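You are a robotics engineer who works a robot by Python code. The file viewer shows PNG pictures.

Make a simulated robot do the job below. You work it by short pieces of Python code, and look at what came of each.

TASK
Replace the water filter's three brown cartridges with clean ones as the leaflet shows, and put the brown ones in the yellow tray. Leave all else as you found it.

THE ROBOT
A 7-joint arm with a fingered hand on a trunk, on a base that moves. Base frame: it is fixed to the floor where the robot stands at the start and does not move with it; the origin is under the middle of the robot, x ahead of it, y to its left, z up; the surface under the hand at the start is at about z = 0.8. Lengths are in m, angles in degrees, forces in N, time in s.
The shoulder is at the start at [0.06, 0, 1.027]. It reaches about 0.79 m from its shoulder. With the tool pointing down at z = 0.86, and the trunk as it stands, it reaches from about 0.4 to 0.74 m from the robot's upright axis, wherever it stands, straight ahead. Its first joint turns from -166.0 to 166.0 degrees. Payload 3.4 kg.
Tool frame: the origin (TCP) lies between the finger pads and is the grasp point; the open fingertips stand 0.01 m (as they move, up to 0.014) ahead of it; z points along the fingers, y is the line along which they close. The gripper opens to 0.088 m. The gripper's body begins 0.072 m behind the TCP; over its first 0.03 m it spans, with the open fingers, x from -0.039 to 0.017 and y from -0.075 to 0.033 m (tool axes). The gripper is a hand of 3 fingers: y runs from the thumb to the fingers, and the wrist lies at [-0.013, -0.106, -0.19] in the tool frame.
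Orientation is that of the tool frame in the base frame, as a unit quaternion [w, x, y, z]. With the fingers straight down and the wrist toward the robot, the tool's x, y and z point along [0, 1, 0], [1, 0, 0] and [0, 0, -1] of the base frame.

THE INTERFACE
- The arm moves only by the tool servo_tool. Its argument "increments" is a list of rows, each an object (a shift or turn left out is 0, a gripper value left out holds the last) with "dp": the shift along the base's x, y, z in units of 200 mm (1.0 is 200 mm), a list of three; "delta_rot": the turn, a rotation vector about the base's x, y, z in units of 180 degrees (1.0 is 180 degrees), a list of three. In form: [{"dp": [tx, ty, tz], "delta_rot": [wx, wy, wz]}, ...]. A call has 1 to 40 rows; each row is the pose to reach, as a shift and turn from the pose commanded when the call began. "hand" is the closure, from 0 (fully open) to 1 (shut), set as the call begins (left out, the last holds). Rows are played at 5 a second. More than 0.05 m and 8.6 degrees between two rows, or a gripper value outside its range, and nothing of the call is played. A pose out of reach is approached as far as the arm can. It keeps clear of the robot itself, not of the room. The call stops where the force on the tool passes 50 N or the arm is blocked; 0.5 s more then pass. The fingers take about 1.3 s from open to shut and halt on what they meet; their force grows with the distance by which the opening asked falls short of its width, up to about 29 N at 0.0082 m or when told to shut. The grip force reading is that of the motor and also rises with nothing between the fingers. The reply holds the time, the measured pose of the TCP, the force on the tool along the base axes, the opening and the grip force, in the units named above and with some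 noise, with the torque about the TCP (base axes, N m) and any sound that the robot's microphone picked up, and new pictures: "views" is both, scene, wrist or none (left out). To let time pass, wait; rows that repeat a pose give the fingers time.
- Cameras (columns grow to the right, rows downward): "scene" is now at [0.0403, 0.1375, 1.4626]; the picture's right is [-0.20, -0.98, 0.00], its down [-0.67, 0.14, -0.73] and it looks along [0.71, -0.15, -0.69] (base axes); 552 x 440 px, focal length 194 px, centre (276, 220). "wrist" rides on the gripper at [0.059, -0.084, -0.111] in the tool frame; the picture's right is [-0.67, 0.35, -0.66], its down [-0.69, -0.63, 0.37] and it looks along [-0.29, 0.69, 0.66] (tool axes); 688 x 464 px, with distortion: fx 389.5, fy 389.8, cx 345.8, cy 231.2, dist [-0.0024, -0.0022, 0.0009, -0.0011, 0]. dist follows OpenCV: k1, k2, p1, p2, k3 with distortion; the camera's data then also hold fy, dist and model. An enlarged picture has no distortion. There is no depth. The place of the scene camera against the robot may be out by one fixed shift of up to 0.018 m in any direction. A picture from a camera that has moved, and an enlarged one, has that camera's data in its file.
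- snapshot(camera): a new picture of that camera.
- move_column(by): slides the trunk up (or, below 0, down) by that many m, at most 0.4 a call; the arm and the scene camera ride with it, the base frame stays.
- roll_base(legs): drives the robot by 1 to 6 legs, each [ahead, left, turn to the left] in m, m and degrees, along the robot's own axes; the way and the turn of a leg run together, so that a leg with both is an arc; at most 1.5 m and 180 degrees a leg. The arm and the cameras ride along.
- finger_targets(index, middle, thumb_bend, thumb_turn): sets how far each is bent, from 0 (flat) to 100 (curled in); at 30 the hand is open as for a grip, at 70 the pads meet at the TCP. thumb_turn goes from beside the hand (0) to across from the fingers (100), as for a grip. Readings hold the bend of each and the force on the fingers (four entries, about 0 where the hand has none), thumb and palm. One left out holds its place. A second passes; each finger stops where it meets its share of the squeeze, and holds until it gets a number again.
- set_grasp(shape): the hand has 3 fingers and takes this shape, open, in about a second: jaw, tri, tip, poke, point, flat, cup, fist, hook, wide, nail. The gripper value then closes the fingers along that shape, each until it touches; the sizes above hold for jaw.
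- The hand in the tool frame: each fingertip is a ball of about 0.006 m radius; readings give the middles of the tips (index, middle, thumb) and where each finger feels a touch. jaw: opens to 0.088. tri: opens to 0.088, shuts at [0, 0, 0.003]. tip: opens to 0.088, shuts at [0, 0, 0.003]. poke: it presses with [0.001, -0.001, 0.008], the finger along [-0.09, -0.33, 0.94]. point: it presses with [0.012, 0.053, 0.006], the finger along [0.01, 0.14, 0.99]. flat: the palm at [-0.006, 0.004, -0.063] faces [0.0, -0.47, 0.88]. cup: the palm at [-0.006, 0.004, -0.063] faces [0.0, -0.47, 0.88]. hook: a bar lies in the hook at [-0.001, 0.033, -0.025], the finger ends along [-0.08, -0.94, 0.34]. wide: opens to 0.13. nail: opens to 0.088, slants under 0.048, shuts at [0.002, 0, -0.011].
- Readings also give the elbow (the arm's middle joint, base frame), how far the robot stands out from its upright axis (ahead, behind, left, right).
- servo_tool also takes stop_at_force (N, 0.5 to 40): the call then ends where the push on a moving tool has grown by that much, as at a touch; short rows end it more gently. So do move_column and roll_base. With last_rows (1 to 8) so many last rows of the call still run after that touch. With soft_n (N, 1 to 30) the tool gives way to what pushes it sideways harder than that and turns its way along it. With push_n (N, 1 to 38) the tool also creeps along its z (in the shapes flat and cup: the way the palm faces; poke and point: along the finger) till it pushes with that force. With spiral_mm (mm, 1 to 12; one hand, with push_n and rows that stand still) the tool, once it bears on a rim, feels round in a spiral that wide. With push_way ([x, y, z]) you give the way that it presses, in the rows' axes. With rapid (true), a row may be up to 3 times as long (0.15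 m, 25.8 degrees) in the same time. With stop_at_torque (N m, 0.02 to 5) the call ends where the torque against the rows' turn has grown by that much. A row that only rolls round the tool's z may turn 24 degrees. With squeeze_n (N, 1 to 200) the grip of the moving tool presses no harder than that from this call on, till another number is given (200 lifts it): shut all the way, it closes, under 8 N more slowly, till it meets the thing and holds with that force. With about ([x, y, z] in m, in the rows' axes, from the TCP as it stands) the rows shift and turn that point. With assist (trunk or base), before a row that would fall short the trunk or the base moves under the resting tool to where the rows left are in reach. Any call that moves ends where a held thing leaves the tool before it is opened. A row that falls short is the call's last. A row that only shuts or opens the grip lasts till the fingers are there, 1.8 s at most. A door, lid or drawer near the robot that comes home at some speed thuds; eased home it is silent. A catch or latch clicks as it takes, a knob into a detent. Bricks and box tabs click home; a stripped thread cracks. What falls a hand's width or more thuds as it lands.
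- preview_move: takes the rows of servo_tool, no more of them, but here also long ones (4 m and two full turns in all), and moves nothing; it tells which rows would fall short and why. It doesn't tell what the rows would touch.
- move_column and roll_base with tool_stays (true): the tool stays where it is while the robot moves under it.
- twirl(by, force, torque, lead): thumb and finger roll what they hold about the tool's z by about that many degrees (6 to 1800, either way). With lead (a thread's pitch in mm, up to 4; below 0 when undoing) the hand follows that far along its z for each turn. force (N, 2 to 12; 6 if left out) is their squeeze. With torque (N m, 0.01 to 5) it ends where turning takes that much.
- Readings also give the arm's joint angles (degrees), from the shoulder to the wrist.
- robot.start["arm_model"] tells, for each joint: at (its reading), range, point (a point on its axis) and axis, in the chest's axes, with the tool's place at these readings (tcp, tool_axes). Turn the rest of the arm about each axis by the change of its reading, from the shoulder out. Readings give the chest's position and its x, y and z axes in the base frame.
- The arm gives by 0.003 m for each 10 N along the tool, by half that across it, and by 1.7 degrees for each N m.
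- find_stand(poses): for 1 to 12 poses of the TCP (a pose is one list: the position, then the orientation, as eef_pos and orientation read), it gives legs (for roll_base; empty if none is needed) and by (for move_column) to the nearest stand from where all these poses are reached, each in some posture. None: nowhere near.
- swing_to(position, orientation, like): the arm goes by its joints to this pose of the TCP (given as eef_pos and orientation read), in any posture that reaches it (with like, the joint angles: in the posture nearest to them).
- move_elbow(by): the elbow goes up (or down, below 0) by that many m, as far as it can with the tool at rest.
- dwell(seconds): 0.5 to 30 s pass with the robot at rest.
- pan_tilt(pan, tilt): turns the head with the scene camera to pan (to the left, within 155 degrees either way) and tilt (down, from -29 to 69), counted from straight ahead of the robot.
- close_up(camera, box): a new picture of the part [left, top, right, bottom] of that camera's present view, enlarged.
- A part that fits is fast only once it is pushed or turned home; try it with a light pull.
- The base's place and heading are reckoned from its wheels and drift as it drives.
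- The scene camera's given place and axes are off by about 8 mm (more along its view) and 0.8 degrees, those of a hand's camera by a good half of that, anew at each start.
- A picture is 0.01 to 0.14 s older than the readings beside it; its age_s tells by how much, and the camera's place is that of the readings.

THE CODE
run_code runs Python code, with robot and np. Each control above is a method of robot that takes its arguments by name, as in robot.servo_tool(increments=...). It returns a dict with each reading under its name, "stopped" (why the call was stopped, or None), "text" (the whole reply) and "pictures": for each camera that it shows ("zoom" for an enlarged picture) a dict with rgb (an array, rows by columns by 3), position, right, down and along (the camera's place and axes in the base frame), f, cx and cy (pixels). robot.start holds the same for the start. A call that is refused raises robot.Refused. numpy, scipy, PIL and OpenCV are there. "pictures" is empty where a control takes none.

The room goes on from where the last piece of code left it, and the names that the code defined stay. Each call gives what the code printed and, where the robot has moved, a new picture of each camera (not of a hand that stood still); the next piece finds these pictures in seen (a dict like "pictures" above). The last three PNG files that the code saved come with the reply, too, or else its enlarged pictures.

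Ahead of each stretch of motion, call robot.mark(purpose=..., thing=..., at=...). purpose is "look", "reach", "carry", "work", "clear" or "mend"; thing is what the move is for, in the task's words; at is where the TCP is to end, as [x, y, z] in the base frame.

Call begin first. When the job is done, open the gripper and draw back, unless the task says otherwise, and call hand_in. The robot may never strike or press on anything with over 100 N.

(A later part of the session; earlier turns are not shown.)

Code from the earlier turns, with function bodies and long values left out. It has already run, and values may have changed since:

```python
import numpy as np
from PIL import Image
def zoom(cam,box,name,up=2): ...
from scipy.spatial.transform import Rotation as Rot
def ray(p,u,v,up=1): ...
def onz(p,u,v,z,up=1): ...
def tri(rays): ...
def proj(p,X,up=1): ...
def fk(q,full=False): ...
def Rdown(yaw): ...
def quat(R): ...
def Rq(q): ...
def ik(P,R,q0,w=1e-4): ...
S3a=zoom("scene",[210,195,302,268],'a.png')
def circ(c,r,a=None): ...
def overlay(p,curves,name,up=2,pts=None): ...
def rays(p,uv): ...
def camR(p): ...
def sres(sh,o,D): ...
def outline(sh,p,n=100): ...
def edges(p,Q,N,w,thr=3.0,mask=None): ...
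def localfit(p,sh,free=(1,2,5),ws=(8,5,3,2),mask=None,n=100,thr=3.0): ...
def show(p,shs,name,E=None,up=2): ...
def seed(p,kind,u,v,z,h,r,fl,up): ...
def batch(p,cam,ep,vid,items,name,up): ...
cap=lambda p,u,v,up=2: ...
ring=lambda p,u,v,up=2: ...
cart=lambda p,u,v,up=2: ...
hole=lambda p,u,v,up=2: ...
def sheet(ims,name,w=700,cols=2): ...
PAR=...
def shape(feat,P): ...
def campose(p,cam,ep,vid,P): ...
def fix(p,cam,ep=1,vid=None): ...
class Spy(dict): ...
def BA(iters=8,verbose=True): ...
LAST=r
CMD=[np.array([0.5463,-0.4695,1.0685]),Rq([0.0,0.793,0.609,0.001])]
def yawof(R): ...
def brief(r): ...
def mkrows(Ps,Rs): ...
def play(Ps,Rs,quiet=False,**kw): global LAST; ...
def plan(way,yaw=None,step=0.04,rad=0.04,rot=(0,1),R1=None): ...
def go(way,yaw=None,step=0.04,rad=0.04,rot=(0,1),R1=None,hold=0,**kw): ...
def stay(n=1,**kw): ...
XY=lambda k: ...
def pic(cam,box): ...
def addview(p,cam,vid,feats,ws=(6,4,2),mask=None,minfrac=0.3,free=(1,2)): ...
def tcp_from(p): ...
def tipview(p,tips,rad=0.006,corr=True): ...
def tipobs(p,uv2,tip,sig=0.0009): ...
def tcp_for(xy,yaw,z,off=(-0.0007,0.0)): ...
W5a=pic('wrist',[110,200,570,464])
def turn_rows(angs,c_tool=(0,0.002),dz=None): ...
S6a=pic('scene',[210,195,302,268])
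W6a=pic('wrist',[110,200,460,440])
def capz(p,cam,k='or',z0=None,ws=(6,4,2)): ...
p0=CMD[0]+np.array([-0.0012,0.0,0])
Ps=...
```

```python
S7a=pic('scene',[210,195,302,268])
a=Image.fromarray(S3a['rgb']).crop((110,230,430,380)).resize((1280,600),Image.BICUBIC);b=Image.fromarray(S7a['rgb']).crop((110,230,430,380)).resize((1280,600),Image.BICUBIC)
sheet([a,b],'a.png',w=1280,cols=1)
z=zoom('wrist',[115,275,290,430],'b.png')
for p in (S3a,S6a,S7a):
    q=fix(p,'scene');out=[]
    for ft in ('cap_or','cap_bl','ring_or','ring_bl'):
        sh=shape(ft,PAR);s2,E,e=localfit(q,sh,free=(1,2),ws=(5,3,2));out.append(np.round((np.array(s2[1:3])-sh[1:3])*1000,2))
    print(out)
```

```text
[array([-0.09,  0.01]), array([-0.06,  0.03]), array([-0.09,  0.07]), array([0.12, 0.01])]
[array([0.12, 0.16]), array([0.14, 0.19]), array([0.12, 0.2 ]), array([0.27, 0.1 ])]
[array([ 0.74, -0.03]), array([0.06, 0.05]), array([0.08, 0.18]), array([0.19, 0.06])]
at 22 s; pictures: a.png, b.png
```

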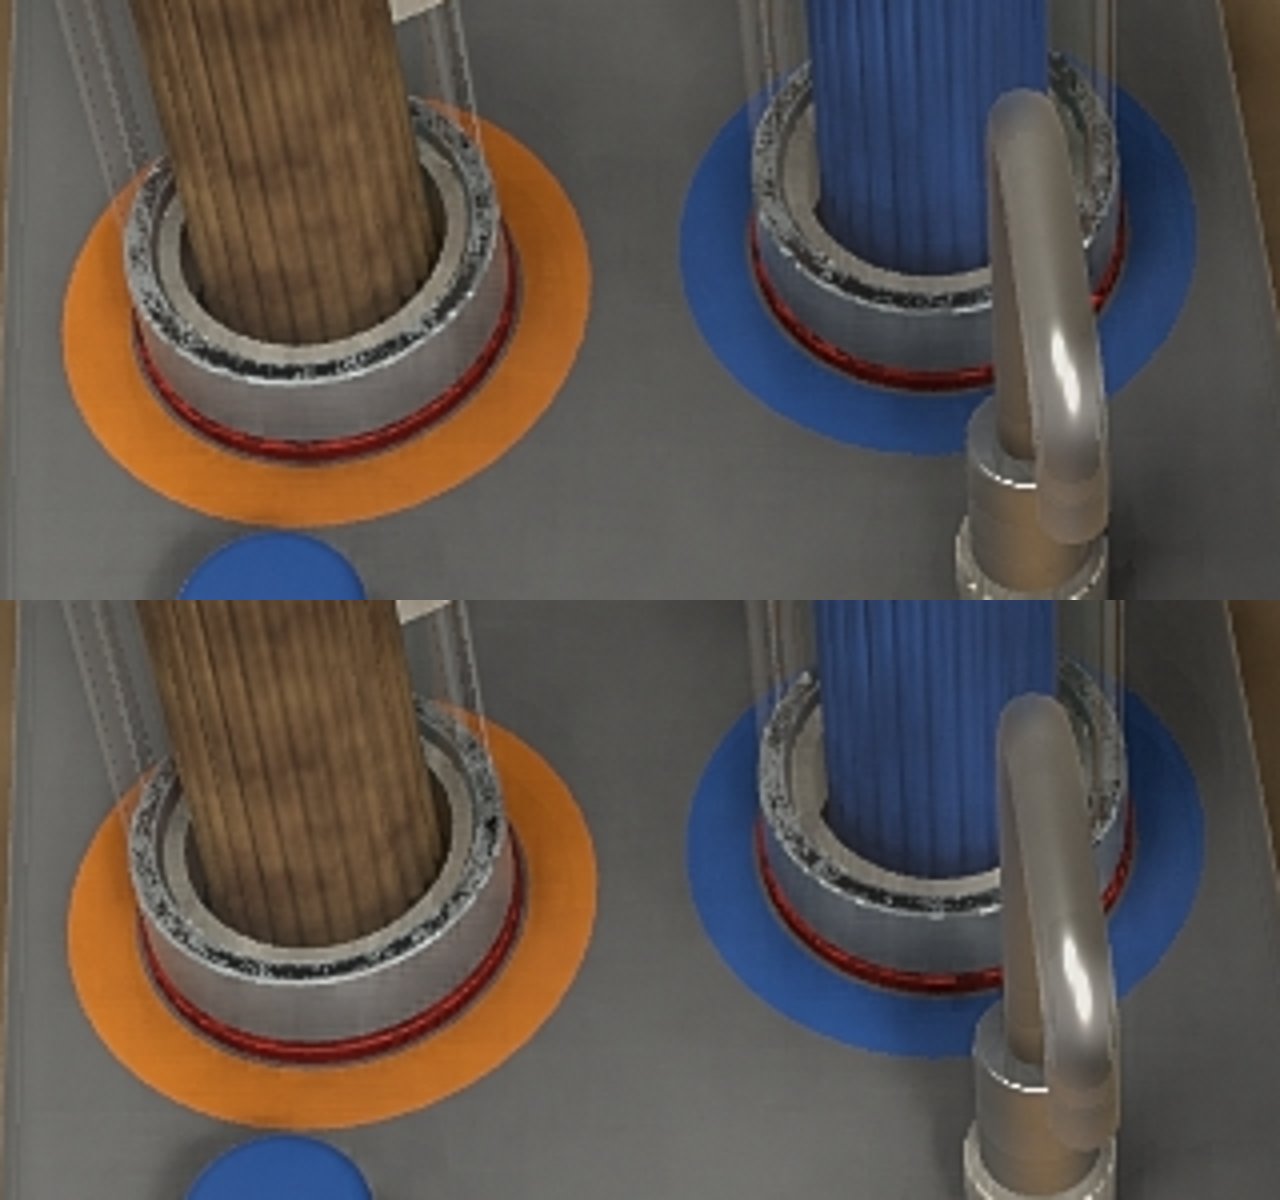

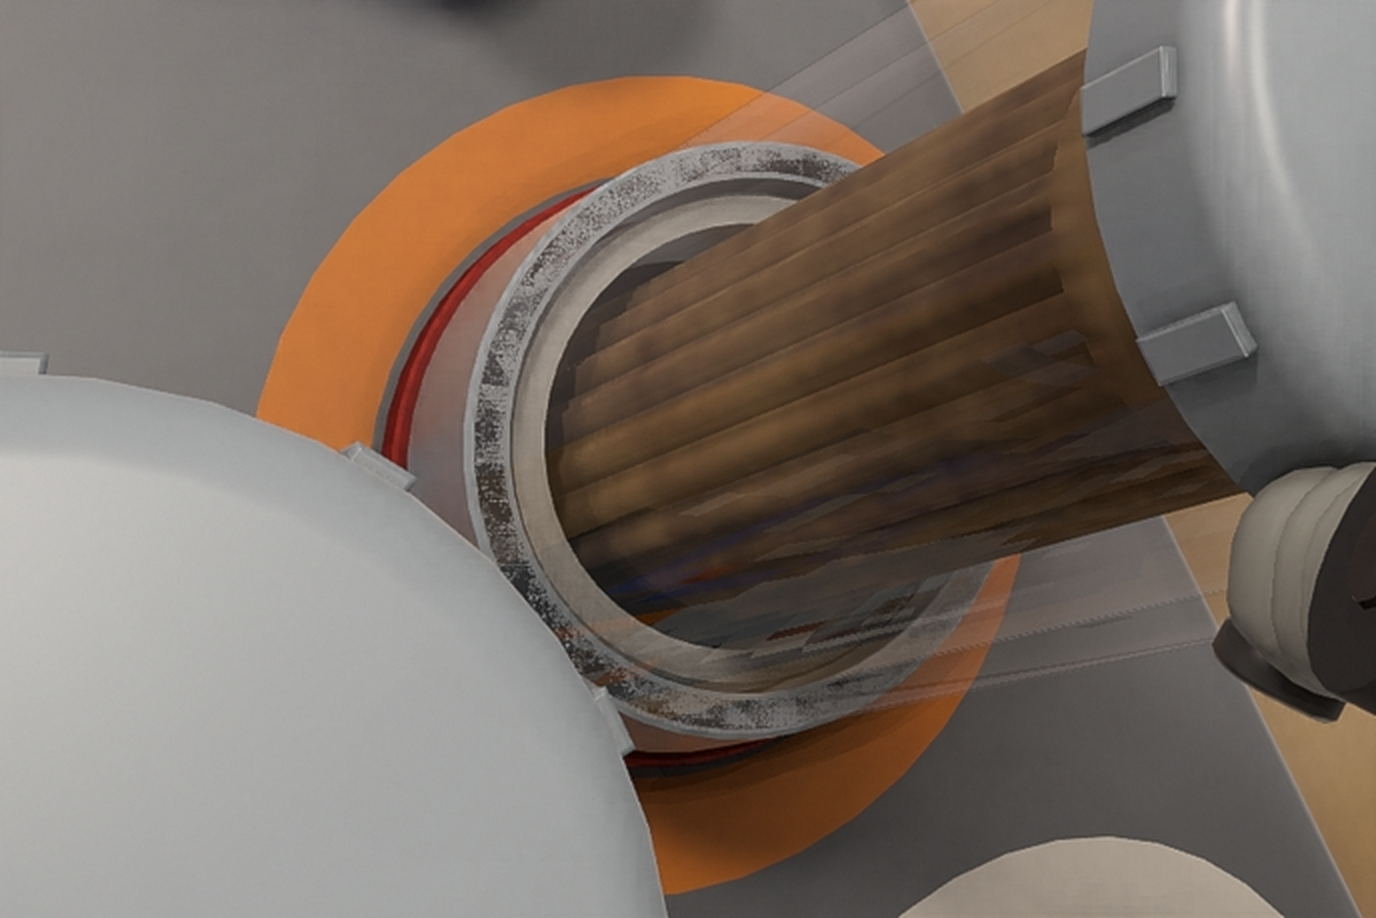

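```python
r=go([CMD[0]+[0,0,-0.005]],step=0.003,hold=1)
def rise(k='or',ref='bl'):
    p=pic('scene',[210,190,302,263]);q=fix(p,'scene');out={}
    for ft in ('cap_'+k,'cap_'+ref,'ring_'+k,'ring_'+ref):
        sh=shape(ft,PAR);s2,E,e=localfit(q,sh,free=(3,),ws=(8,5,3,2));out[ft]=(round((s2[3]-sh[3])*1000,2),len(E))
    print(out);return p
S8a=rise()
```

```text
t 23.3 stop None | pos [0.6604, -0.0935, 0.9722] yaw 107.8 z-axis [ 0.002  0.    -1.   ] | F [1.9, 1.3, -1.8] M [0.03, 0.06, 0.02] | w 0.0474 gf 29.2 ff [12.7, 14.0, 0.0, 0.1, 25.6, 0.0] tips [[0.0045, 0.0342, 0.0058], [-0.0091, 0.0321, 0.0041], [-0.0007, -0.0278, 0.002]] | q [-1.6, 45.4, 37.4, 62.9, 11.6, 80.1, -94.8] trunk [-0.5, 0.09]
    {'touch': [[0.0045, 0.0317, 0.0053], [-0.0081, 0.0299, 0.0044], [-0.0014, -0.0239, 0.0022]], "joints allow a turn about the tool's z of": [220.0, -30.0]}
{'cap_or': (np.float64(0.82), 67), 'cap_bl': (np.float64(0.05), 92), 'ring_or': (np.float64(0.07), 85), 'ring_bl': (np.float64(0.19), 77)}
at 23 s; pictures: scene, wrist, 080_zoom.png
```

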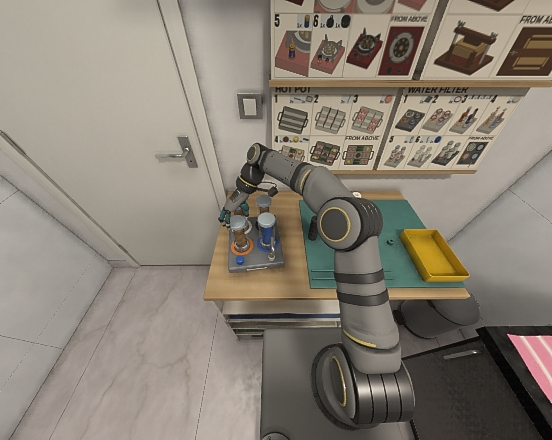

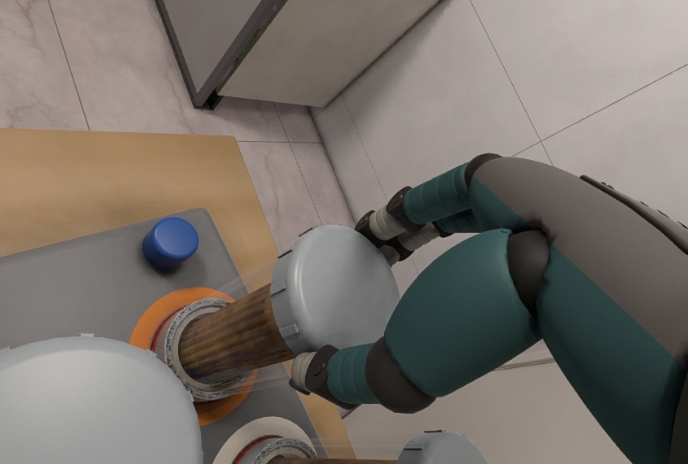

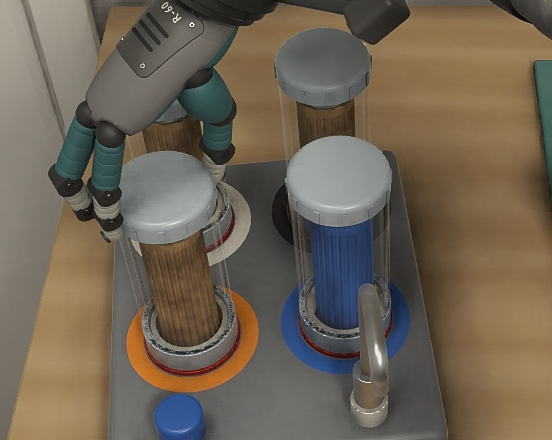

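```python
def pose():
    return tcp_from(robot.snapshot(camera="wrist")['pictures']['wrist'])
def rebase():
    P,R=pose();CMD[:]=[P,R];return P,R
def arc(xy,y0,y1,z0,z1,dstep,off=(-0.0007,0.001)):
    n=max(2,int(np.ceil(abs(y1-y0)/dstep)));v=np.ones(n+1);v[0]=v[-1]=.5;f=np.cumsum(v)/v.sum()
    return [tcp_for(xy,y0+(y1-y0)*x,z0+(z1-z0)*x,off) for x in f],[Rdown(y0+(y1-y0)*x) for x in f]
print(pose(),CMD)
for y1 in (-50,-70,-90):
    Ps,Rs=arc(XY('or'),108,y1,0.972,0.972,8)
    print(y1,robot.preview_move(increments=mkrows(Ps,Rs))['text'])
Ch=np.array(LAST['chest axes']).T;Cp=np.array(LAST['chest position'])
for k in ('or','wh','bk'):
    for sg in (1,-1):
        q=np.array([-21.5,12.4,12.7,105.2,-3.8,26.2,0.9]);out=[]
        for y in range(20,20+sg*121,sg*10):
            q,e=ik(Ch.T@(tcp_for(XY(k),y,0.972)-Cp),Ch.T@Rdown(y),q)
            if e<1e-3: out.append((y,int(q[3]),int(q[5])))
        print(k,out)
```

```text
(array([ 0.659 , -0.0947,  0.9723]), array([[-0.9525, -0.3045,  0.0016],
       [-0.3045,  0.9525, -0.0001],
       [-0.0015, -0.0006, -1.    ]])) [array([ 0.6581, -0.095 ,  0.9709]), array([[-0.9506, -0.3103,  0.0072],
       [-0.3103,  0.9506,  0.0009],
       [-0.0071, -0.0014, -1.    ]])]
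-50 every row is in reach
fingertips at the last pose, as now bent (base frame): [[0.683, -0.114, 0.969], [0.671, -0.122, 0.97], [0.638, -0.07, 0.972]]
-70 every row is in reach
fingertips at the last pose, as now bent (base frame): [[0.674, -0.121, 0.969], [0.66, -0.125, 0.97], [0.647, -0.065, 0.972]]
-90 would fall short: row 24, 25, 26 (row 24: joint 6 at its end (1 is at the shoulder); short by 0.003 m and 138.0 degrees; another posture of the arm reaches the last pose; with assist the robot looks for a place from which the rows are in reach)
fingertips at the last pose, as now bent (base frame): [[0.663, -0.125, 0.969], [0.649, -0.124, 0.97], [0.657, -0.063, 0.972]]
or [(20, 105, 25), (30, 104, 27), (40, 102, 31), (50, 99, 36), (60, 94, 42), (70, 89, 49), (80, 84, 56), (90, 77, 64), (100, 70, 72), (110, 62, 81), (120, 54, 89), (130, 43, 99), (140, 30, 109)]
or [(20, 105, 25), (10, 106, 27), (0, 105, 31), (-10, 103, 37), (-20, 100, 44), (-30, 96, 52), (-40, 91, 59), (-50, 85, 67), (-60, 79, 74), (-70, 72, 82), (-80, 65, 89), (-90, 56, 97), (-100, 46, 105)]
wh [(20, 80, 33), (30, 78, 35), (40, 74, 40), (50, 69, 46), (60, 62, 53), (70, 54, 62), (80, 42, 73), (90, 13, 91)]
wh [(20, 80, 33), (10, 81, 33), (0, 80, 35), (-10, 78, 39), (-20, 75, 45), (-30, 70, 52), (-40, 63, 60), (-50, 55, 69), (-60, 44, 80), (-70, 23, 94)]
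bk [(20, 88, 32), (30, 85, 36), (40, 81, 42), (50, 75, 49), (60, 69, 57), (70, 61, 65), (80, 51, 75), (90, 37, 87)]
bk [(20, 88, 32), (10, 90, 29), (0, 91, 29), (-10, 90, 32), (-20, 88, 36), (-30, 85, 42), (-40, 81, 49), (-50, 76, 57), (-60, 69, 65), (-70, 61, 74), (-80, 51, 83), (-90, 38, 95)]
at 23 s; pictures: scene, wrist
```

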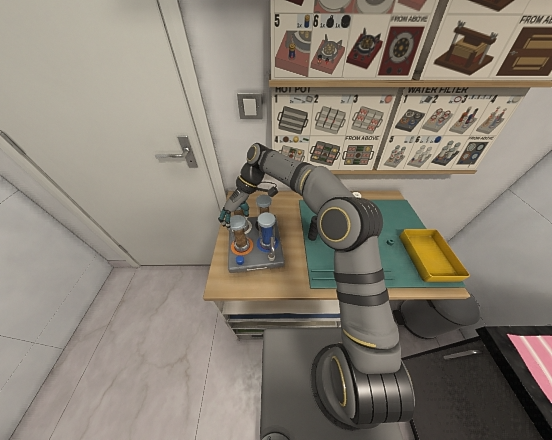

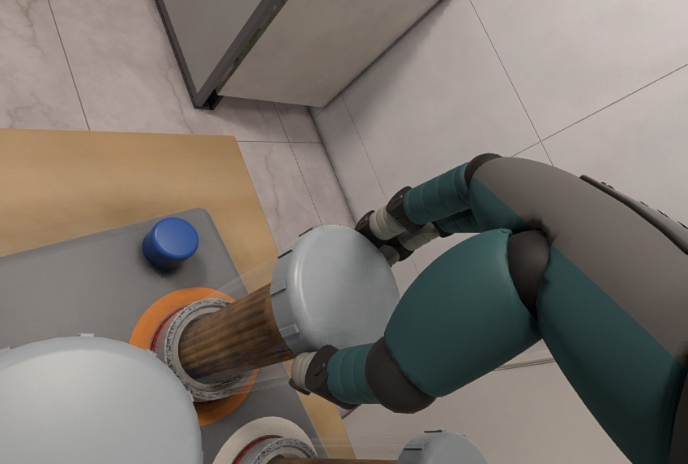

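```python
PITCH=0.003
TURN={'or':88.0}
robot.mark(purpose="work", thing="housing on the orange ring", at=[float(x) for x in tcp_for(XY('or'),110,0.975)])
r=stay(1,hand=0.16)
print(rebase())
zg=0.9722
Ps,Rs=arc(XY('or'),yawof(CMD[1]),-70,CMD[0][2],zg,8.4)
r=play(Ps,Rs)
print(pose())
```

```text
t 24.9 stop None | pos [0.6583, -0.0958, 0.9723] yaw 107.7 z-axis [ 0.002  0.    -1.   ] | F [0.8, -0.9, 0.0] M [0.01, 0.0, 0.0] | w 0.0747 gf 0.1 ff [0.0, 0.1, 0.1, 0.1, 0.2, 0.0] tips [[0.0057, 0.0463, 0.0047], [-0.0087, 0.0434, 0.0035], [0.0, -0.0439, 0.002]] | q [-1.6, 45.3, 37.3, 63.2, 11.6, 80.1, -94.7] trunk [-0.5, 0.09]
    {'mean force': [0.8, 0.55, -0.57], "joints allow a turn about the tool's z of": [220.0, -30.0]}
(array([ 0.6576, -0.0931,  0.9725]), array([[-0.9525, -0.3044, -0.0022],
       [-0.3044,  0.9525, -0.0019],
       [ 0.0026, -0.0011, -1.    ]]))
t 30.0 stop None | pos [0.6569, -0.0923, 0.9722] yaw -69.6 z-axis [-0.     0.002 -1.   ] | F [-0.7, -0.2, -1.0] M [-0.02, 0.0, 0.0] | w 0.0727 gf 0.1 ff [0.0, 0.0, 0.1, 0.1, 0.1, 0.0] tips [[0.0049, 0.0431, 0.0045], [-0.0087, 0.0434, 0.0035], [0.0, -0.0439, 0.002]] | q [-52.9, 35.0, -8.2, 72.4, -31.8, 82.0, 107.7] trunk [-0.5, 0.09]
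    {"joints allow a turn about the tool's z of": [40.0, -210.0]}
(array([ 0.6578, -0.0929,  0.9715]), array([[ 0.9381,  0.3464, -0.0015],
       [ 0.3464, -0.9381,  0.0024],
       [-0.0006, -0.0028, -1.    ]]))
at 30 s; pictures: scene, wrist
```

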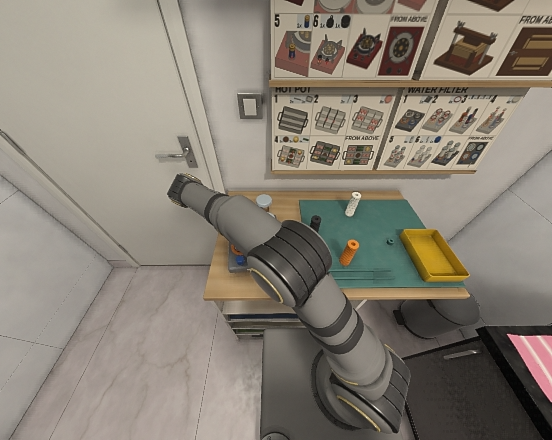

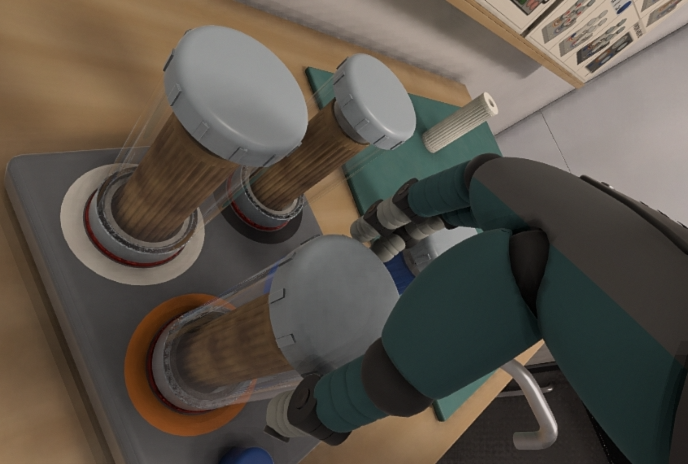

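```python
W9a=pic('wrist',[40,10,430,300]);W9b=pic('wrist',[110,270,330,450]);W9c=pic('wrist',[405,80,520,160])
i1=addview(W9a,'wrist','W9',['cap_wh','cap_bk','ring_wh','ring_bk'],ws=(8,5,3,2))
i2=addview(W9b,'wrist','W9',['ring_or'],ws=(10,5,3,2))
i3=addview(W9c,'wrist','W9',['new_wh'],ws=(14,8,4,2))
addview(W6a,'wrist','W6',['ring_or'])
sheet([i1,i2,i3],'a.png')
BA()
```

```text
W9 cap_wh d(mm) [ 0.4 -1.3  0.   0.   0.1] 96 0.35 True
W9 cap_bk d(mm) [ 0.4 -1.6  0.   0.   0. ] 92 0.39 True
W9 ring_wh d(mm) [ 0.5 -1.1  0.   0.   0.1] 82 0.12 True
W9 ring_bk d(mm) [ 0.7 -1.3  0.   0.   0.3] 61 0.39 True
W9 ring_or d(mm) [ 0.2 -0.9  0.   0.   0.1] 82 0.16 True
W9 new_wh d(mm) [-0.4  2.7  0.   0.  -0.1] 86 0.18 True
W6 ring_or d(mm) [-0.   0.2  0.   0.  -0.1] 82 0.15 True
[('W0:ring_bl', 0.77), ('W3:new_or', 0.63), ('W5:cap_or', 0.87), ('extra', 0.83)] median 0.27
or_x 0.6569±0.3, or_y -0.0923±0.3, wh_x 0.7490±0.3, wh_y -0.1049±0.3, bk_x 0.7360±0.4, bk_y -0.2000±0.4, bl_x 0.6438±0.3, bl_y -0.1873±0.3, cap_z 0.9788±1.0, cap_h 0.0147±0.5, cap_r 0.0285±0.1, cap_f 0.0026±0.5, ring_z 0.8400±1.0, ring_r 0.0409±0.1, nbk_x 0.6440±0.6, nbk_y -0.3737±0.6, nor_x 0.5086±0.6, nor_y -0.4455±0.7, nwh_x 0.7238±0.9, nwh_y -0.5874±1.0, new_z 0.9216±1.1, new_h 0.1121±0.4, new_r 0.0179±0.0, hole_r 0.0072±0.0, wrist0 -0.0019±0.6, wrist1 -0.0002±0.5, wrist2 -0.0008±0.7, wrist3 0.0028±1.4, wrist4 0.0041±1.0, wrist5 -0.0001±1.3, scene0 0.0014±2.7, scene1 0.0032±3.8, scene2 0.0007±3.8, scene3 -0.0008±1.4, scene4 0.0094±1.9, scene5 0.0067±1.7, shift0 0.0056±2.7, shift1 -0.0023±2.8, shift2 -0.0056±4.7, odo0 0.0004±0.9, odo1 0.0004±1.5, odo2 -0.0021±2.1
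at 30 s; pictures: a.png
```

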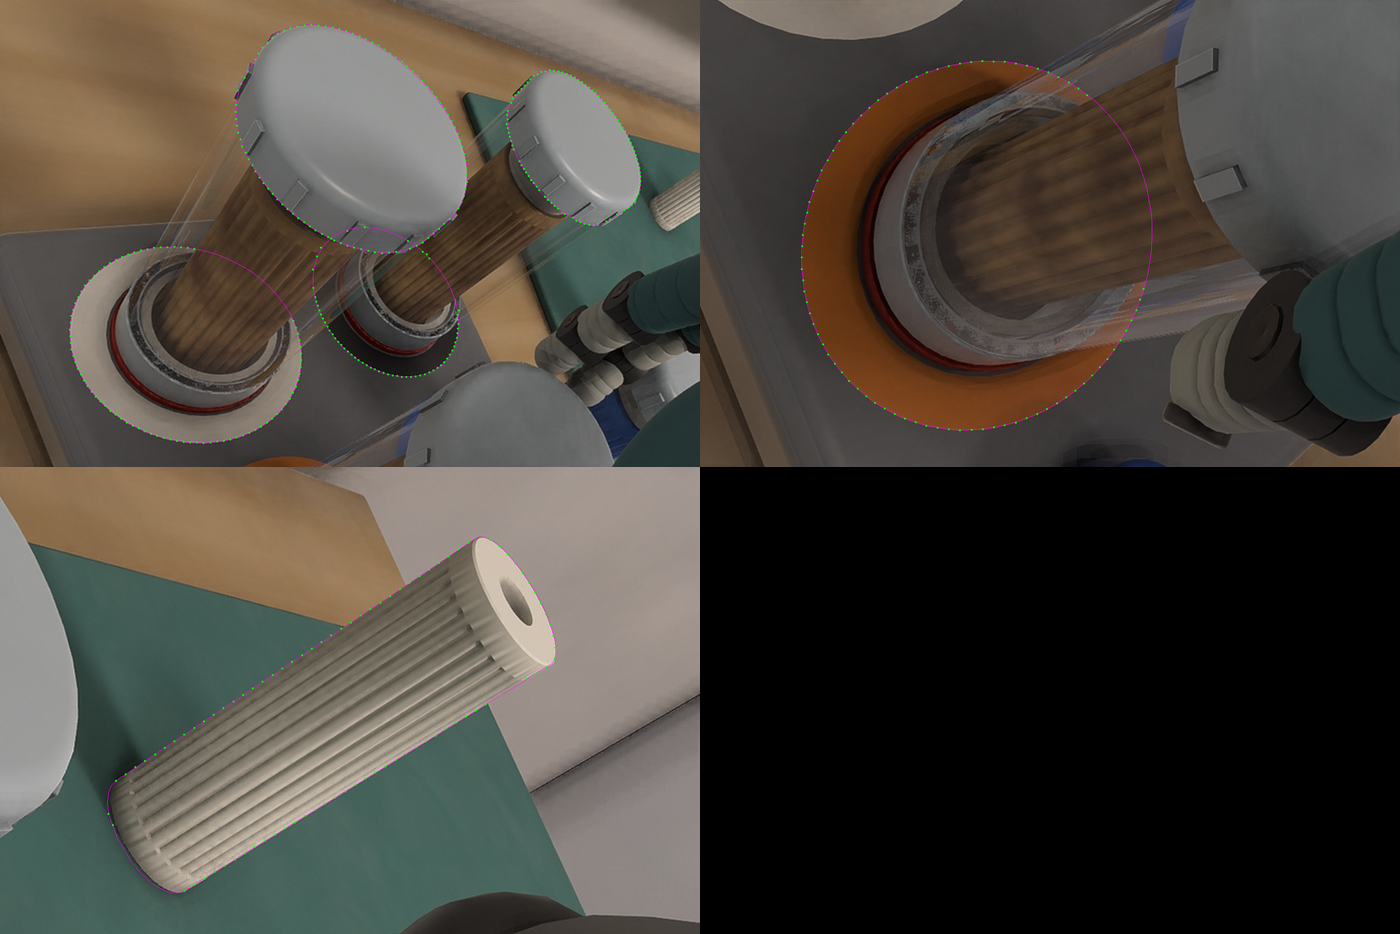

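```python
def sb(r):
    print('t',r['time_s'],'stop',(r['stopped'] or '')[:70],'| pos',r['eef_pos'],'yaw %.1f'%yawof(Rq(r['orientation'])),'z-ax',np.round(Rq(r['orientation'])[:2,2],3),'| F',r['ft_force'],'mean',r.get('mean force'),'M',r['moment'],'| w',r['gripper_width'],'ff',[r['finger forces'][i] for i in (0,1,4)],'touch',r.get('touch'))
    known={'stopped','text','time_s','eef_pos','orientation','ft_force','moment','gripper_width','gripper_force','shape','bend','finger forces','fingertips','joint angles','elbow','trunk travel left (down, up)','robot x, y, heading','stands out','chest position','chest axes','head pan, tilt','pictures','touch','mean force',"joints allow a turn about the tool's z of"}
    ex={k:v for k,v in r.items() if k not in known and not k.startswith('stopped')}
    if ex: print('    ***',ex)
brief=sb
rebase()
g=tcp_for(XY('or'),-70,0.9742,(-0.0007,0.001))
r=play([g],[Rdown(-70)],quiet=True)
r=stay(1,hand=1.0,squeeze_n=18)
y=-70;z=0.9742
for k in range(2):
    Ps,Rs=arc(XY('or'),y,y+90,z+0.0025,z+0.0025+PITCH/4,8.2)
    r=play(Ps+Ps[-1:],Rs+Rs[-1:],stop_at_torque=0.3)
    y+=90;z+=PITCH/4;TURN['or']+=90
    if r['stopped'] or r['ft_force'][2]>-1.8: break
print(TURN,pose())
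```

```text
t 31.9 stop  | pos [0.6571, -0.0897, 0.9757] yaw -69.6 z-ax [-0.004 -0.009] | F [0.0, 1.7, -0.7] mean [0.08, 0.18, 0.1] M [0.02, -0.02, -0.02] | w 0.0501 ff [7.9, 4.7, 14.3] touch [[0.0033, 0.0302, 0.0032], [-0.0076, 0.0293, 0.0034], [0.0004, -0.0256, 0.0025]]
t 35.0 stop  | pos [0.6554, -0.0913, 0.9765] yaw 20.0 z-ax [ 0.007 -0.005] | F [-3.5, 2.2, -6.5] mean None M [-0.02, -0.01, -0.06] | w 0.0463 ff [10.4, 6.4, 18.2] touch [[0.0047, 0.0298, 0.0035], [-0.0083, 0.0283, 0.0041], [-0.0005, -0.0257, 0.0024]]
t 37.7 stop  | pos [0.6573, -0.0937, 0.9773] yaw 109.6 z-ax [0.007 0.005] | F [-1.7, 0.1, -4.8] mean None M [0.04, 0.05, -0.03] | w 0.046 ff [11.9, 8.6, 17.8] touch [[0.0034, 0.0292, 0.0032], [-0.008, 0.0291, 0.0027], [-0.0001, -0.0258, 0.0038]]
{'or': 268.0} (array([ 0.6577, -0.092 ,  0.9766]), array([[-0.9412, -0.3377,  0.0065],
       [-0.3377,  0.9413,  0.0013],
       [-0.0066, -0.0009, -1.    ]]))
at 38 s; pictures: scene, wrist
```

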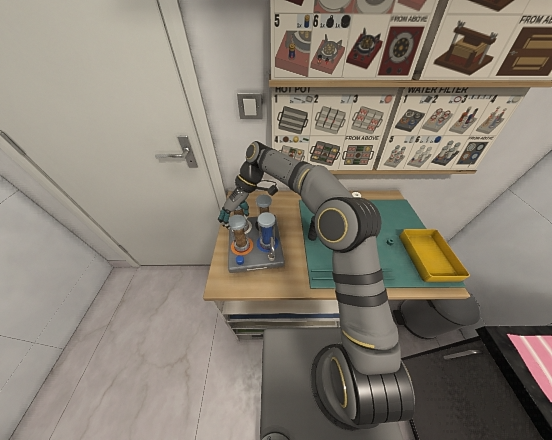

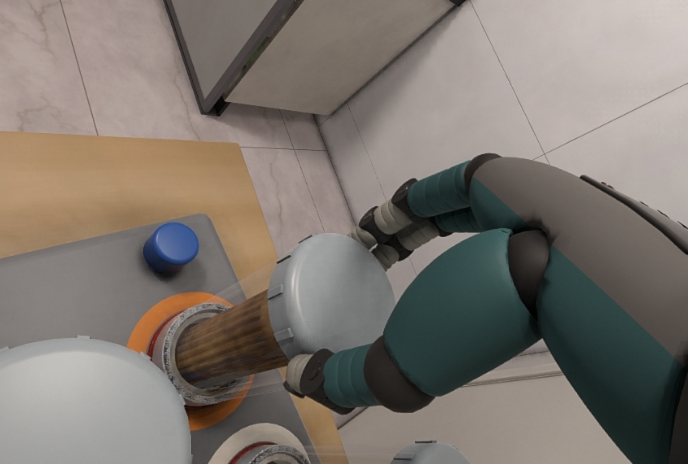

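```python
S9=rise()
KEY='fingertips at the last pose, as now bent (base frame)'
def prevtips(rv=(0,0,0)):
    acc=[]
    for i in range(10):
        d=np.ones(3)*i*1e-4
        acc.append(np.array(robot.preview_move(increments=[{'dp':[float(x) for x in d/0.2],'delta_rot':list(rv)}])[KEY])-d)
    return np.mean(acc,0)
A=prevtips();Bz=prevtips((0,0,1.0));Bx=prevtips((1.0,0,0))
c=np.r_[((A+Bz)/2).mean(0)[:2],((A+Bx)/2).mean(0)[2]];print('preview tcp',c,'CMD',CMD[0],'meas',pose()[0])
Rr,_=Rot.align_vectors(A-c,np.array(LAST['fingertips']));print(Rr.as_matrix(),CMD[1])
```

```text
{'cap_or': (np.float64(1.96), 66), 'cap_bl': (np.float64(-0.23), 91), 'ring_or': (np.float64(-0.38), 82), 'ring_bl': (np.float64(-0.19), 73)}
preview tcp [ 0.6567 -0.0932  0.9791] CMD [ 0.6566 -0.0935  0.9782] meas [ 0.6577 -0.092   0.9766]
[[-0.9397 -0.342  -0.004 ]
 [-0.342   0.9397  0.0026]
 [ 0.0028  0.0038 -1.    ]] [[-0.9397 -0.342   0.    ]
 [-0.342   0.9397  0.    ]
 [ 0.      0.     -1.    ]]
at 38 s; pictures: scene, wrist, 102_zoom.png
```

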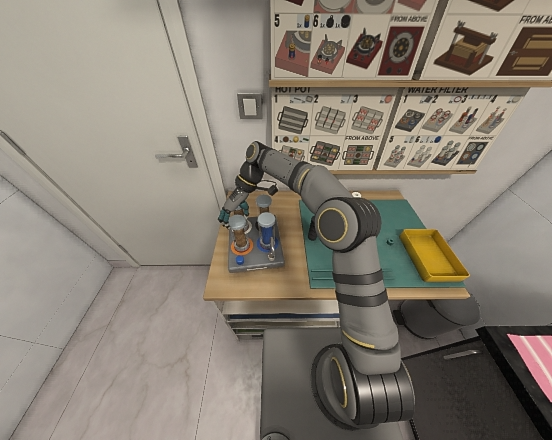

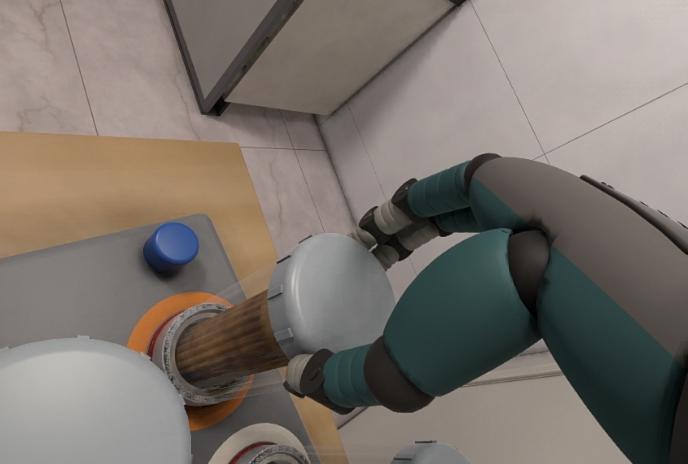

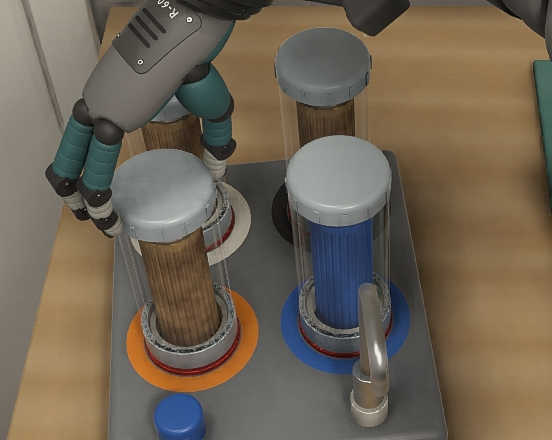

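```python
def sync(full=False):
    A=prevtips();Bz=prevtips((0,0,1.0));Bx=prevtips((1.0,0,0))
    c=np.r_[((A+Bz)/2).mean(0)[:2],((A+Bx)/2).mean(0)[2]]
    CMD[0]=c
    if full:
        v=A[:2].mean(0)-A[2];t=np.array(LAST['fingertips']);u=CMD[1]@(t[:2].mean(0)-t[2])
        dy=np.arctan2(v[1],v[0])-np.arctan2(u[1],u[0]);CMD[1]=Rot.from_rotvec([0,0,dy]).as_matrix()@CMD[1]
    return c
CMD[1]=Rot.from_rotvec(0.7*Rot.from_matrix(Rr.as_matrix()@CMD[1].T).as_rotvec()).as_matrix()@CMD[1];sync()
def play(Ps,Rs,quiet=False,**kw):
    global LAST
    R0=CMD[1]
    r=robot.servo_tool(increments=mkrows(Ps,Rs),**kw);LAST=r
    CMD[:]=[np.array(Ps[-1],float),Rs[-1]]
    if r['stopped'] or 'soft_n' in kw or 'push_n' in kw:
        turned=np.linalg.norm(Rot.from_matrix(Rs[-1]@R0.T).as_rotvec())>0.02
        if turned: CMD[1]=Rot.from_euler('z',yawof(Rq(r['orientation']))-yawof(CMD[1]),degrees=True).as_matrix()@CMD[1]
        sync(full=turned)
    if not quiet: brief(r)
    return r
def back(k,y1,z,open_=0.16,dstep=8.4):
    y0=yawof(CMD[1]);Ps,Rs=arc(XY(k),y0,y1,z,z,dstep)
    return play([CMD[0].copy()]+Ps,[CMD[1]]+Rs,hand=open_)
def zgrip(k): return PAR['cap_z']-0.0056+TURN[k]/360*PITCH
robot.mark(purpose="work", thing="housing on the orange ring", at=[float(x) for x in tcp_for(XY('or'),110,0.978)])
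r=back('or',-70,zgrip('or'))
r=stay(1,hand=1.0,squeeze_n=18)
y=-70
for k in range(2):
    z=zgrip('or')
    Ps,Rs=arc(XY('or'),y,y+90,z+0.003,z+0.003+PITCH/4,8.2)
    r=play(Ps+Ps[-1:],Rs+Rs[-1:],stop_at_torque=0.3)
    y+=90;TURN['or']+=90
    if r['stopped'] or r['ft_force'][2]>-1.8: break
print(TURN,pose()[0],CMD[0])
```

```text
t 45.1 stop  | pos [0.6578, -0.0906, 0.9758] yaw -69.9 z-ax [-0.008 -0.003] | F [0.5, -0.8, -0.5] mean None M [0.01, 0.01, -0.03] | w 0.0733 ff [0.1, 0.1, 0.1] touch None
t 46.9 stop  | pos [0.6579, -0.0904, 0.9757] yaw -69.7 z-ax [-0.008 -0.003] | F [0.1, 0.5, -0.2] mean [0.11, -0.11, -0.15] M [0.02, 0.0, 0.04] | w 0.0476 ff [11.9, 5.6, 17.9] touch [[0.0038, 0.0281, 0.0027], [-0.0082, 0.0267, 0.0037], [0.0004, -0.0273, 0.0036]]
t 49.8 stop  | pos [0.6567, -0.0917, 0.9768] yaw 20.0 z-ax [ 0.006 -0.012] | F [0.1, 4.3, -5.4] mean None M [0.01, 0.0, -0.03] | w 0.0464 ff [12.5, 6.7, 17.5] touch [[0.0041, 0.0278, 0.0028], [-0.0085, 0.0264, 0.0026], [0.0007, -0.0278, 0.003]]
t 52.7 stop  | pos [0.6574, -0.092, 0.9793] yaw 109.9 z-ax [ 0.01 -0.  ] | F [-2.2, 3.7, -3.8] mean None M [0.05, 0.01, -0.01] | w 0.0469 ff [14.6, 7.3, 16.7] touch [[0.004, 0.0275, 0.0032], [-0.0073, 0.0276, 0.0044], [-0.0006, -0.0278, 0.0024]]
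{'or': 448.0} [ 0.6573 -0.0927  0.9782] [ 0.6566 -0.0935  0.9799]
at 53 s; pictures: scene, wrist
```

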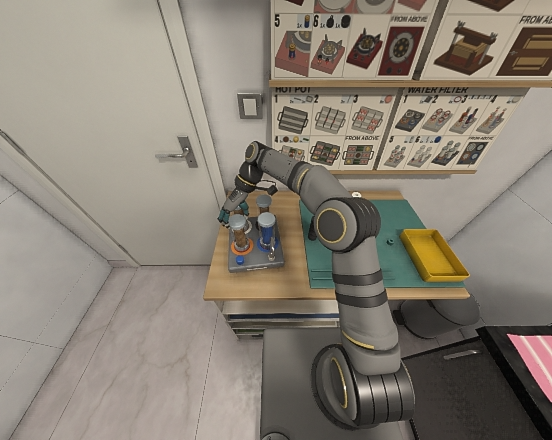

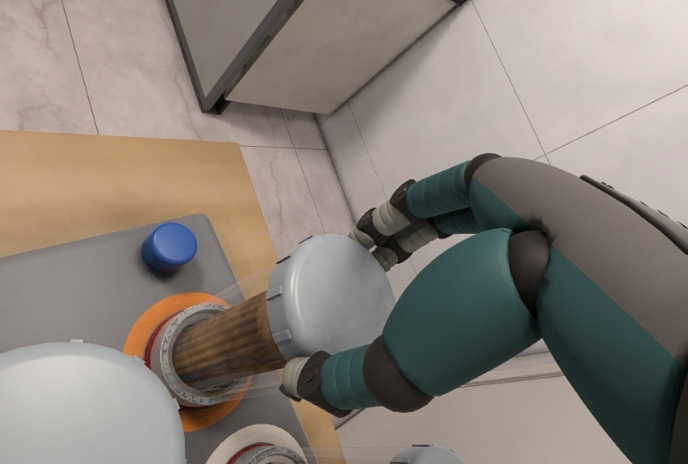

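```python
S9=rise()
CMD[1]=CMD[1]@Rot.from_rotvec([0,-0.0095,0]).as_matrix()
robot.mark(purpose="work", thing="housing on the orange ring", at=[float(x) for x in tcp_for(XY('or'),110,0.98)])
r=back('or',-70,zgrip('or'))
r=stay(1,hand=1.0,squeeze_n=18)
y=-70
for k in range(2):
    z=zgrip('or')
    Ps,Rs=arc(XY('or'),y,y+90,z+0.003,z+0.003+PITCH/4,8.2)
    r=play(Ps+Ps[-1:],Rs+Rs[-1:],stop_at_torque=0.3)
    y+=90;TURN['or']+=90
    if r['stopped'] or r['ft_force'][2]>-1.8: break
print(TURN,pose()[0],CMD[0]);S9=rise()
```

```text
{'cap_or': (np.float64(3.65), 67), 'cap_bl': (np.float64(-0.14), 92), 'ring_or': (np.float64(-0.19), 83), 'ring_bl': (np.float64(-0.14), 75)}
t 59.5 stop  | pos [0.6578, -0.0907, 0.976] yaw -69.7 z-ax [0.005 0.005] | F [-0.6, 0.8, 0.0] mean None M [0.0, 0.0, -0.01] | w 0.0751 ff [0.1, 0.1, 0.0] touch None
t 61.1 stop  | pos [0.6576, -0.0905, 0.9758] yaw -69.7 z-ax [0.005 0.005] | F [0.4, -0.6, 0.0] mean [0.11, -0.19, -0.14] M [0.02, 0.02, 0.01] | w 0.0506 ff [9.8, 4.8, 14.8] touch [[0.0046, 0.0278, 0.0038], [-0.0085, 0.0284, 0.0039], [0.0, -0.0283, 0.0035]]
t 64.0 stop  | pos [0.6568, -0.091, 0.9781] yaw 20.0 z-ax [ 0.003 -0.002] | F [1.3, 0.9, -4.9] mean None M [0.02, -0.01, -0.03] | w 0.0471 ff [10.9, 7.0, 16.7] touch [[0.005, 0.0281, 0.0039], [-0.0084, 0.0283, 0.0047], [-0.0002, -0.0281, 0.0029]]
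t 66.9 stop  | pos [0.6593, -0.0932, 0.9793] yaw 110.1 z-ax [-0.002  0.002] | F [-0.4, 4.0, -5.6] mean None M [0.01, 0.02, -0.03] | w 0.0467 ff [13.2, 9.1, 16.1] touch [[0.0038, 0.0292, 0.0038], [-0.0076, 0.0286, 0.0039], [-0.0002, -0.0266, 0.0027]]
{'or': 628.0} [ 0.6567 -0.0932  0.9787] [ 0.6566 -0.0935  0.9814]
{'cap_or': (np.float64(5.12), 75), 'cap_bl': (np.float64(-0.14), 91), 'ring_or': (np.float64(-0.16), 83), 'ring_bl': (np.float64(-0.02), 79)}
at 67 s; pictures: scene, wrist, 171_zoom.png, 177_zoom.png
```

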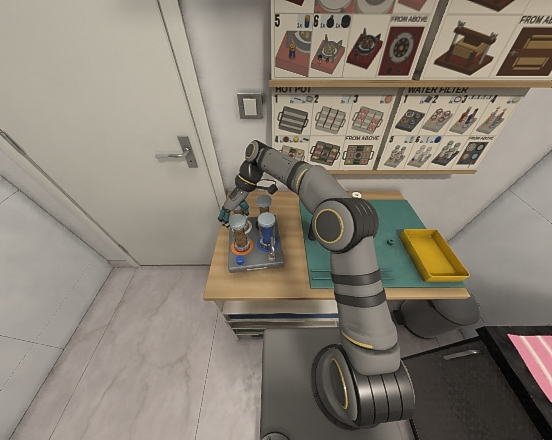

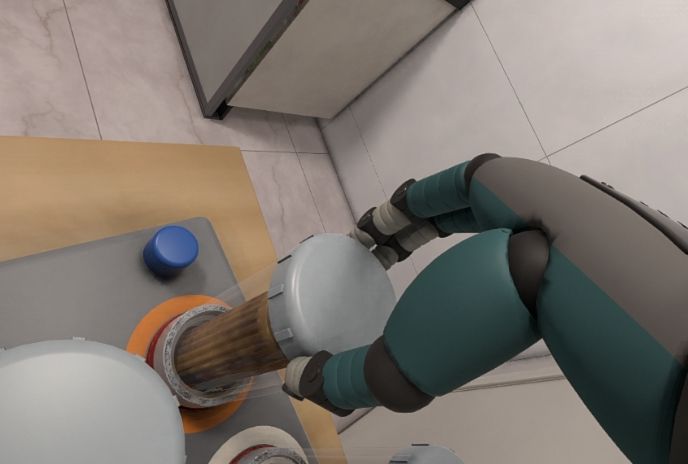

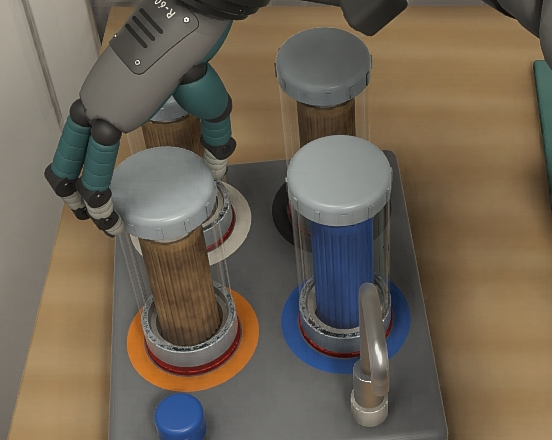

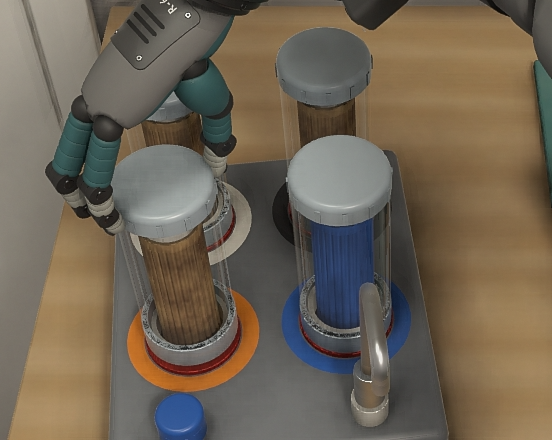

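```python
robot.mark(purpose="work", thing="housing on the orange ring", at=[float(x) for x in tcp_for(XY('or'),20,0.985)])
free=False
for s_ in range(2):
    r=back('or',-70,zgrip('or'))
    r=stay(1,hand=1.0,squeeze_n=18)
    y=-70
    for k in range(2):
        z=zgrip('or')
        Ps,Rs=arc(XY('or'),y,y+90,z+0.003,z+0.003+PITCH/4,8.2)
        r=play(Ps+Ps[-1:],Rs+Rs[-1:],stop_at_torque=0.3)
        y+=90;TURN['or']+=90
        if r['stopped'] or r['ft_force'][2]>-2.3: free=True;break
    if free: break
print(TURN,pose()[0],CMD[0]);S9=rise()
```

```text
t 73.8 stop  | pos [0.6576, -0.0906, 0.9795] yaw -69.9 z-ax [0.002 0.   ] | F [-0.3, 0.1, 0.5] mean None M [0.0, -0.02, 0.0] | w 0.0763 ff [0.0, 0.1, 0.1] touch None
t 75.6 stop  | pos [0.6578, -0.0907, 0.9791] yaw -69.9 z-ax [ 0.002 -0.002] | F [1.9, -1.4, 0.8] mean [0.14, -0.44, -0.05] M [0.02, 0.01, 0.04] | w 0.0501 ff [9.4, 5.9, 13.8] touch [[0.0041, 0.0275, 0.0032], [-0.0081, 0.0279, 0.003], [0.0004, -0.0274, 0.0028]]
t 78.5 stop  | pos [0.6565, -0.0908, 0.9792] yaw 20.2 z-ax [ 0.003 -0.002] | F [0.9, 3.1, -4.6] mean None M [0.0, 0.04, -0.02] | w 0.0463 ff [10.7, 7.5, 17.3] touch [[0.0048, 0.0282, 0.0035], [-0.0085, 0.0266, 0.0031], [0.0002, -0.0282, 0.0039]]
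t 81.4 stop  | pos [0.6563, -0.0923, 0.9806] yaw 109.8 z-ax [0.001 0.006] | F [-3.0, 0.9, -8.4] mean None M [0.01, 0.0, -0.08] | w 0.0467 ff [12.2, 9.3, 17.4] touch [[0.0042, 0.0277, 0.0042], [-0.0086, 0.0284, 0.0044], [0.0002, -0.027, 0.0029]]
t 88.4 stop  | pos [0.6577, -0.0911, 0.9811] yaw -70.1 z-ax [0.002 0.   ] | F [1.1, 0.1, -0.3] mean None M [0.01, 0.01, 0.01] | w 0.0754 ff [0.0, 0.0, 0.0] touch None
t 90.0 stop  | pos [0.6579, -0.0909, 0.981] yaw -70.0 z-ax [ 0.    -0.002] | F [-1.2, 0.5, 1.0] mean [-0.05, -0.27, 0.21] M [-0.01, 0.03, -0.01] | w 0.0551 ff [0.8, 0.6, 1.6] touch [[0.004, 0.0282, 0.0037], [-0.0074, 0.0283, 0.0037], [-0.0006, -0.0285, 0.003]]
t 93.2 stop  | pos [0.6558, -0.0923, 0.9829] yaw 20.2 z-ax [0.001 0.002] | F [-0.7, 3.5, -5.4] mean None M [0.02, -0.03, -0.06] | w 0.0467 ff [11.1, 6.2, 17.0] touch [[0.0043, 0.0282, 0.0037], [-0.0083, 0.027, 0.0032], [0.0013, -0.0284, 0.0026]]
t 96.1 stop  | pos [0.6584, -0.0926, 0.9839] yaw 110.0 z-ax [-0.     0.002] | F [-3.8, 3.7, -4.9] mean None M [0.01, 0.01, -0.03] | w 0.0466 ff [12.5, 7.9, 15.4] touch [[0.0043, 0.0281, 0.0036], [-0.0075, 0.0295, 0.0039], [0.0004, -0.0263, 0.0024]]
{'or': 988.0} [ 0.6565 -0.0924  0.9829] [ 0.6566 -0.0935  0.9844]
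{'cap_or': (np.float64(1.63), 27), 'cap_bl': (np.float64(-0.08), 92), 'ring_or': (np.float64(-0.08), 82), 'ring_bl': (np.float64(-0.12), 77)}
at 96 s; pictures: scene, wrist, 188_zoom.png
```

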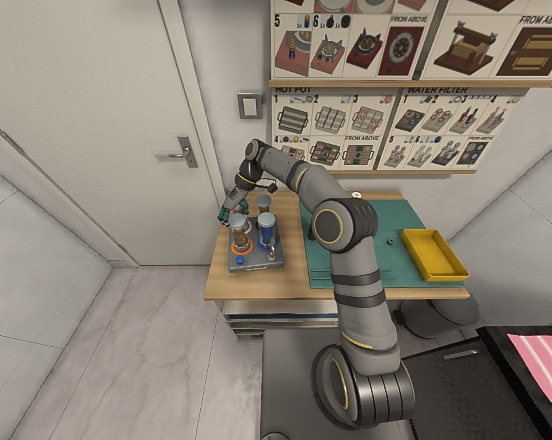

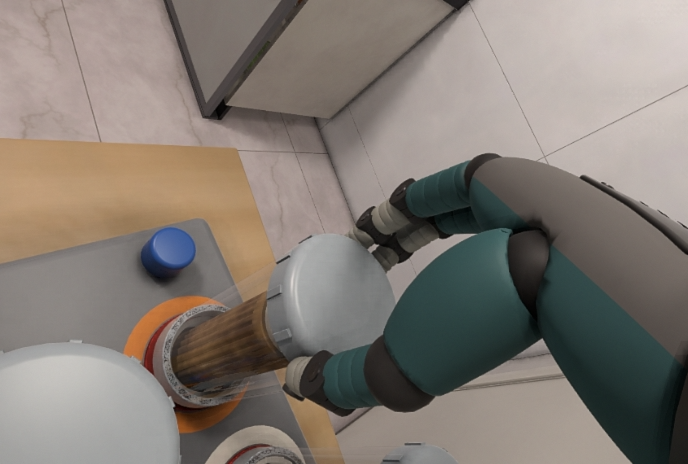

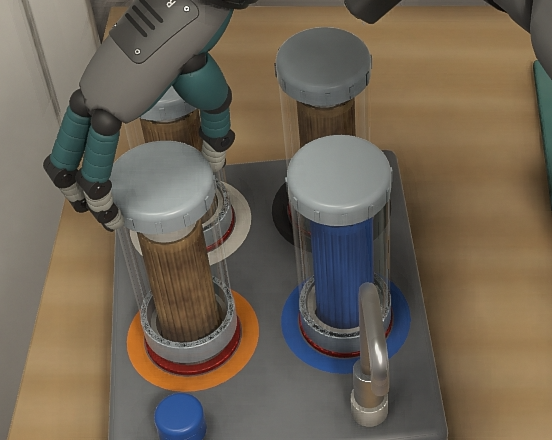

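```python
def rise(k='or',ref='bl',guess=None):
    p=pic('scene',[210,188,302,261]);q=fix(p,'scene');out={}
    for ft in ('cap_'+k,'cap_'+ref,'ring_'+ref):
        sh=shape(ft,PAR);z0=sh[3]
        if ft=='cap_'+k: sh[3]+= TURN[k]/360*PITCH if guess is None else guess
        s2,E,e=localfit(q,sh,free=(3,),ws=(5,3,2));out[ft]=(round(float(s2[3]-z0)*1000,2),len(E))
    print(out);return p
rise()
z=zoom('scene',[222,228,268,265],'a.png');z=zoom('wrist',[115,285,290,420],'b.png')
```

```text
{'cap_or': (8.24, 71), 'cap_bl': (-0.09, 92), 'ring_bl': (-0.11, 79)}
at 96 s; pictures: a.png, b.png
```

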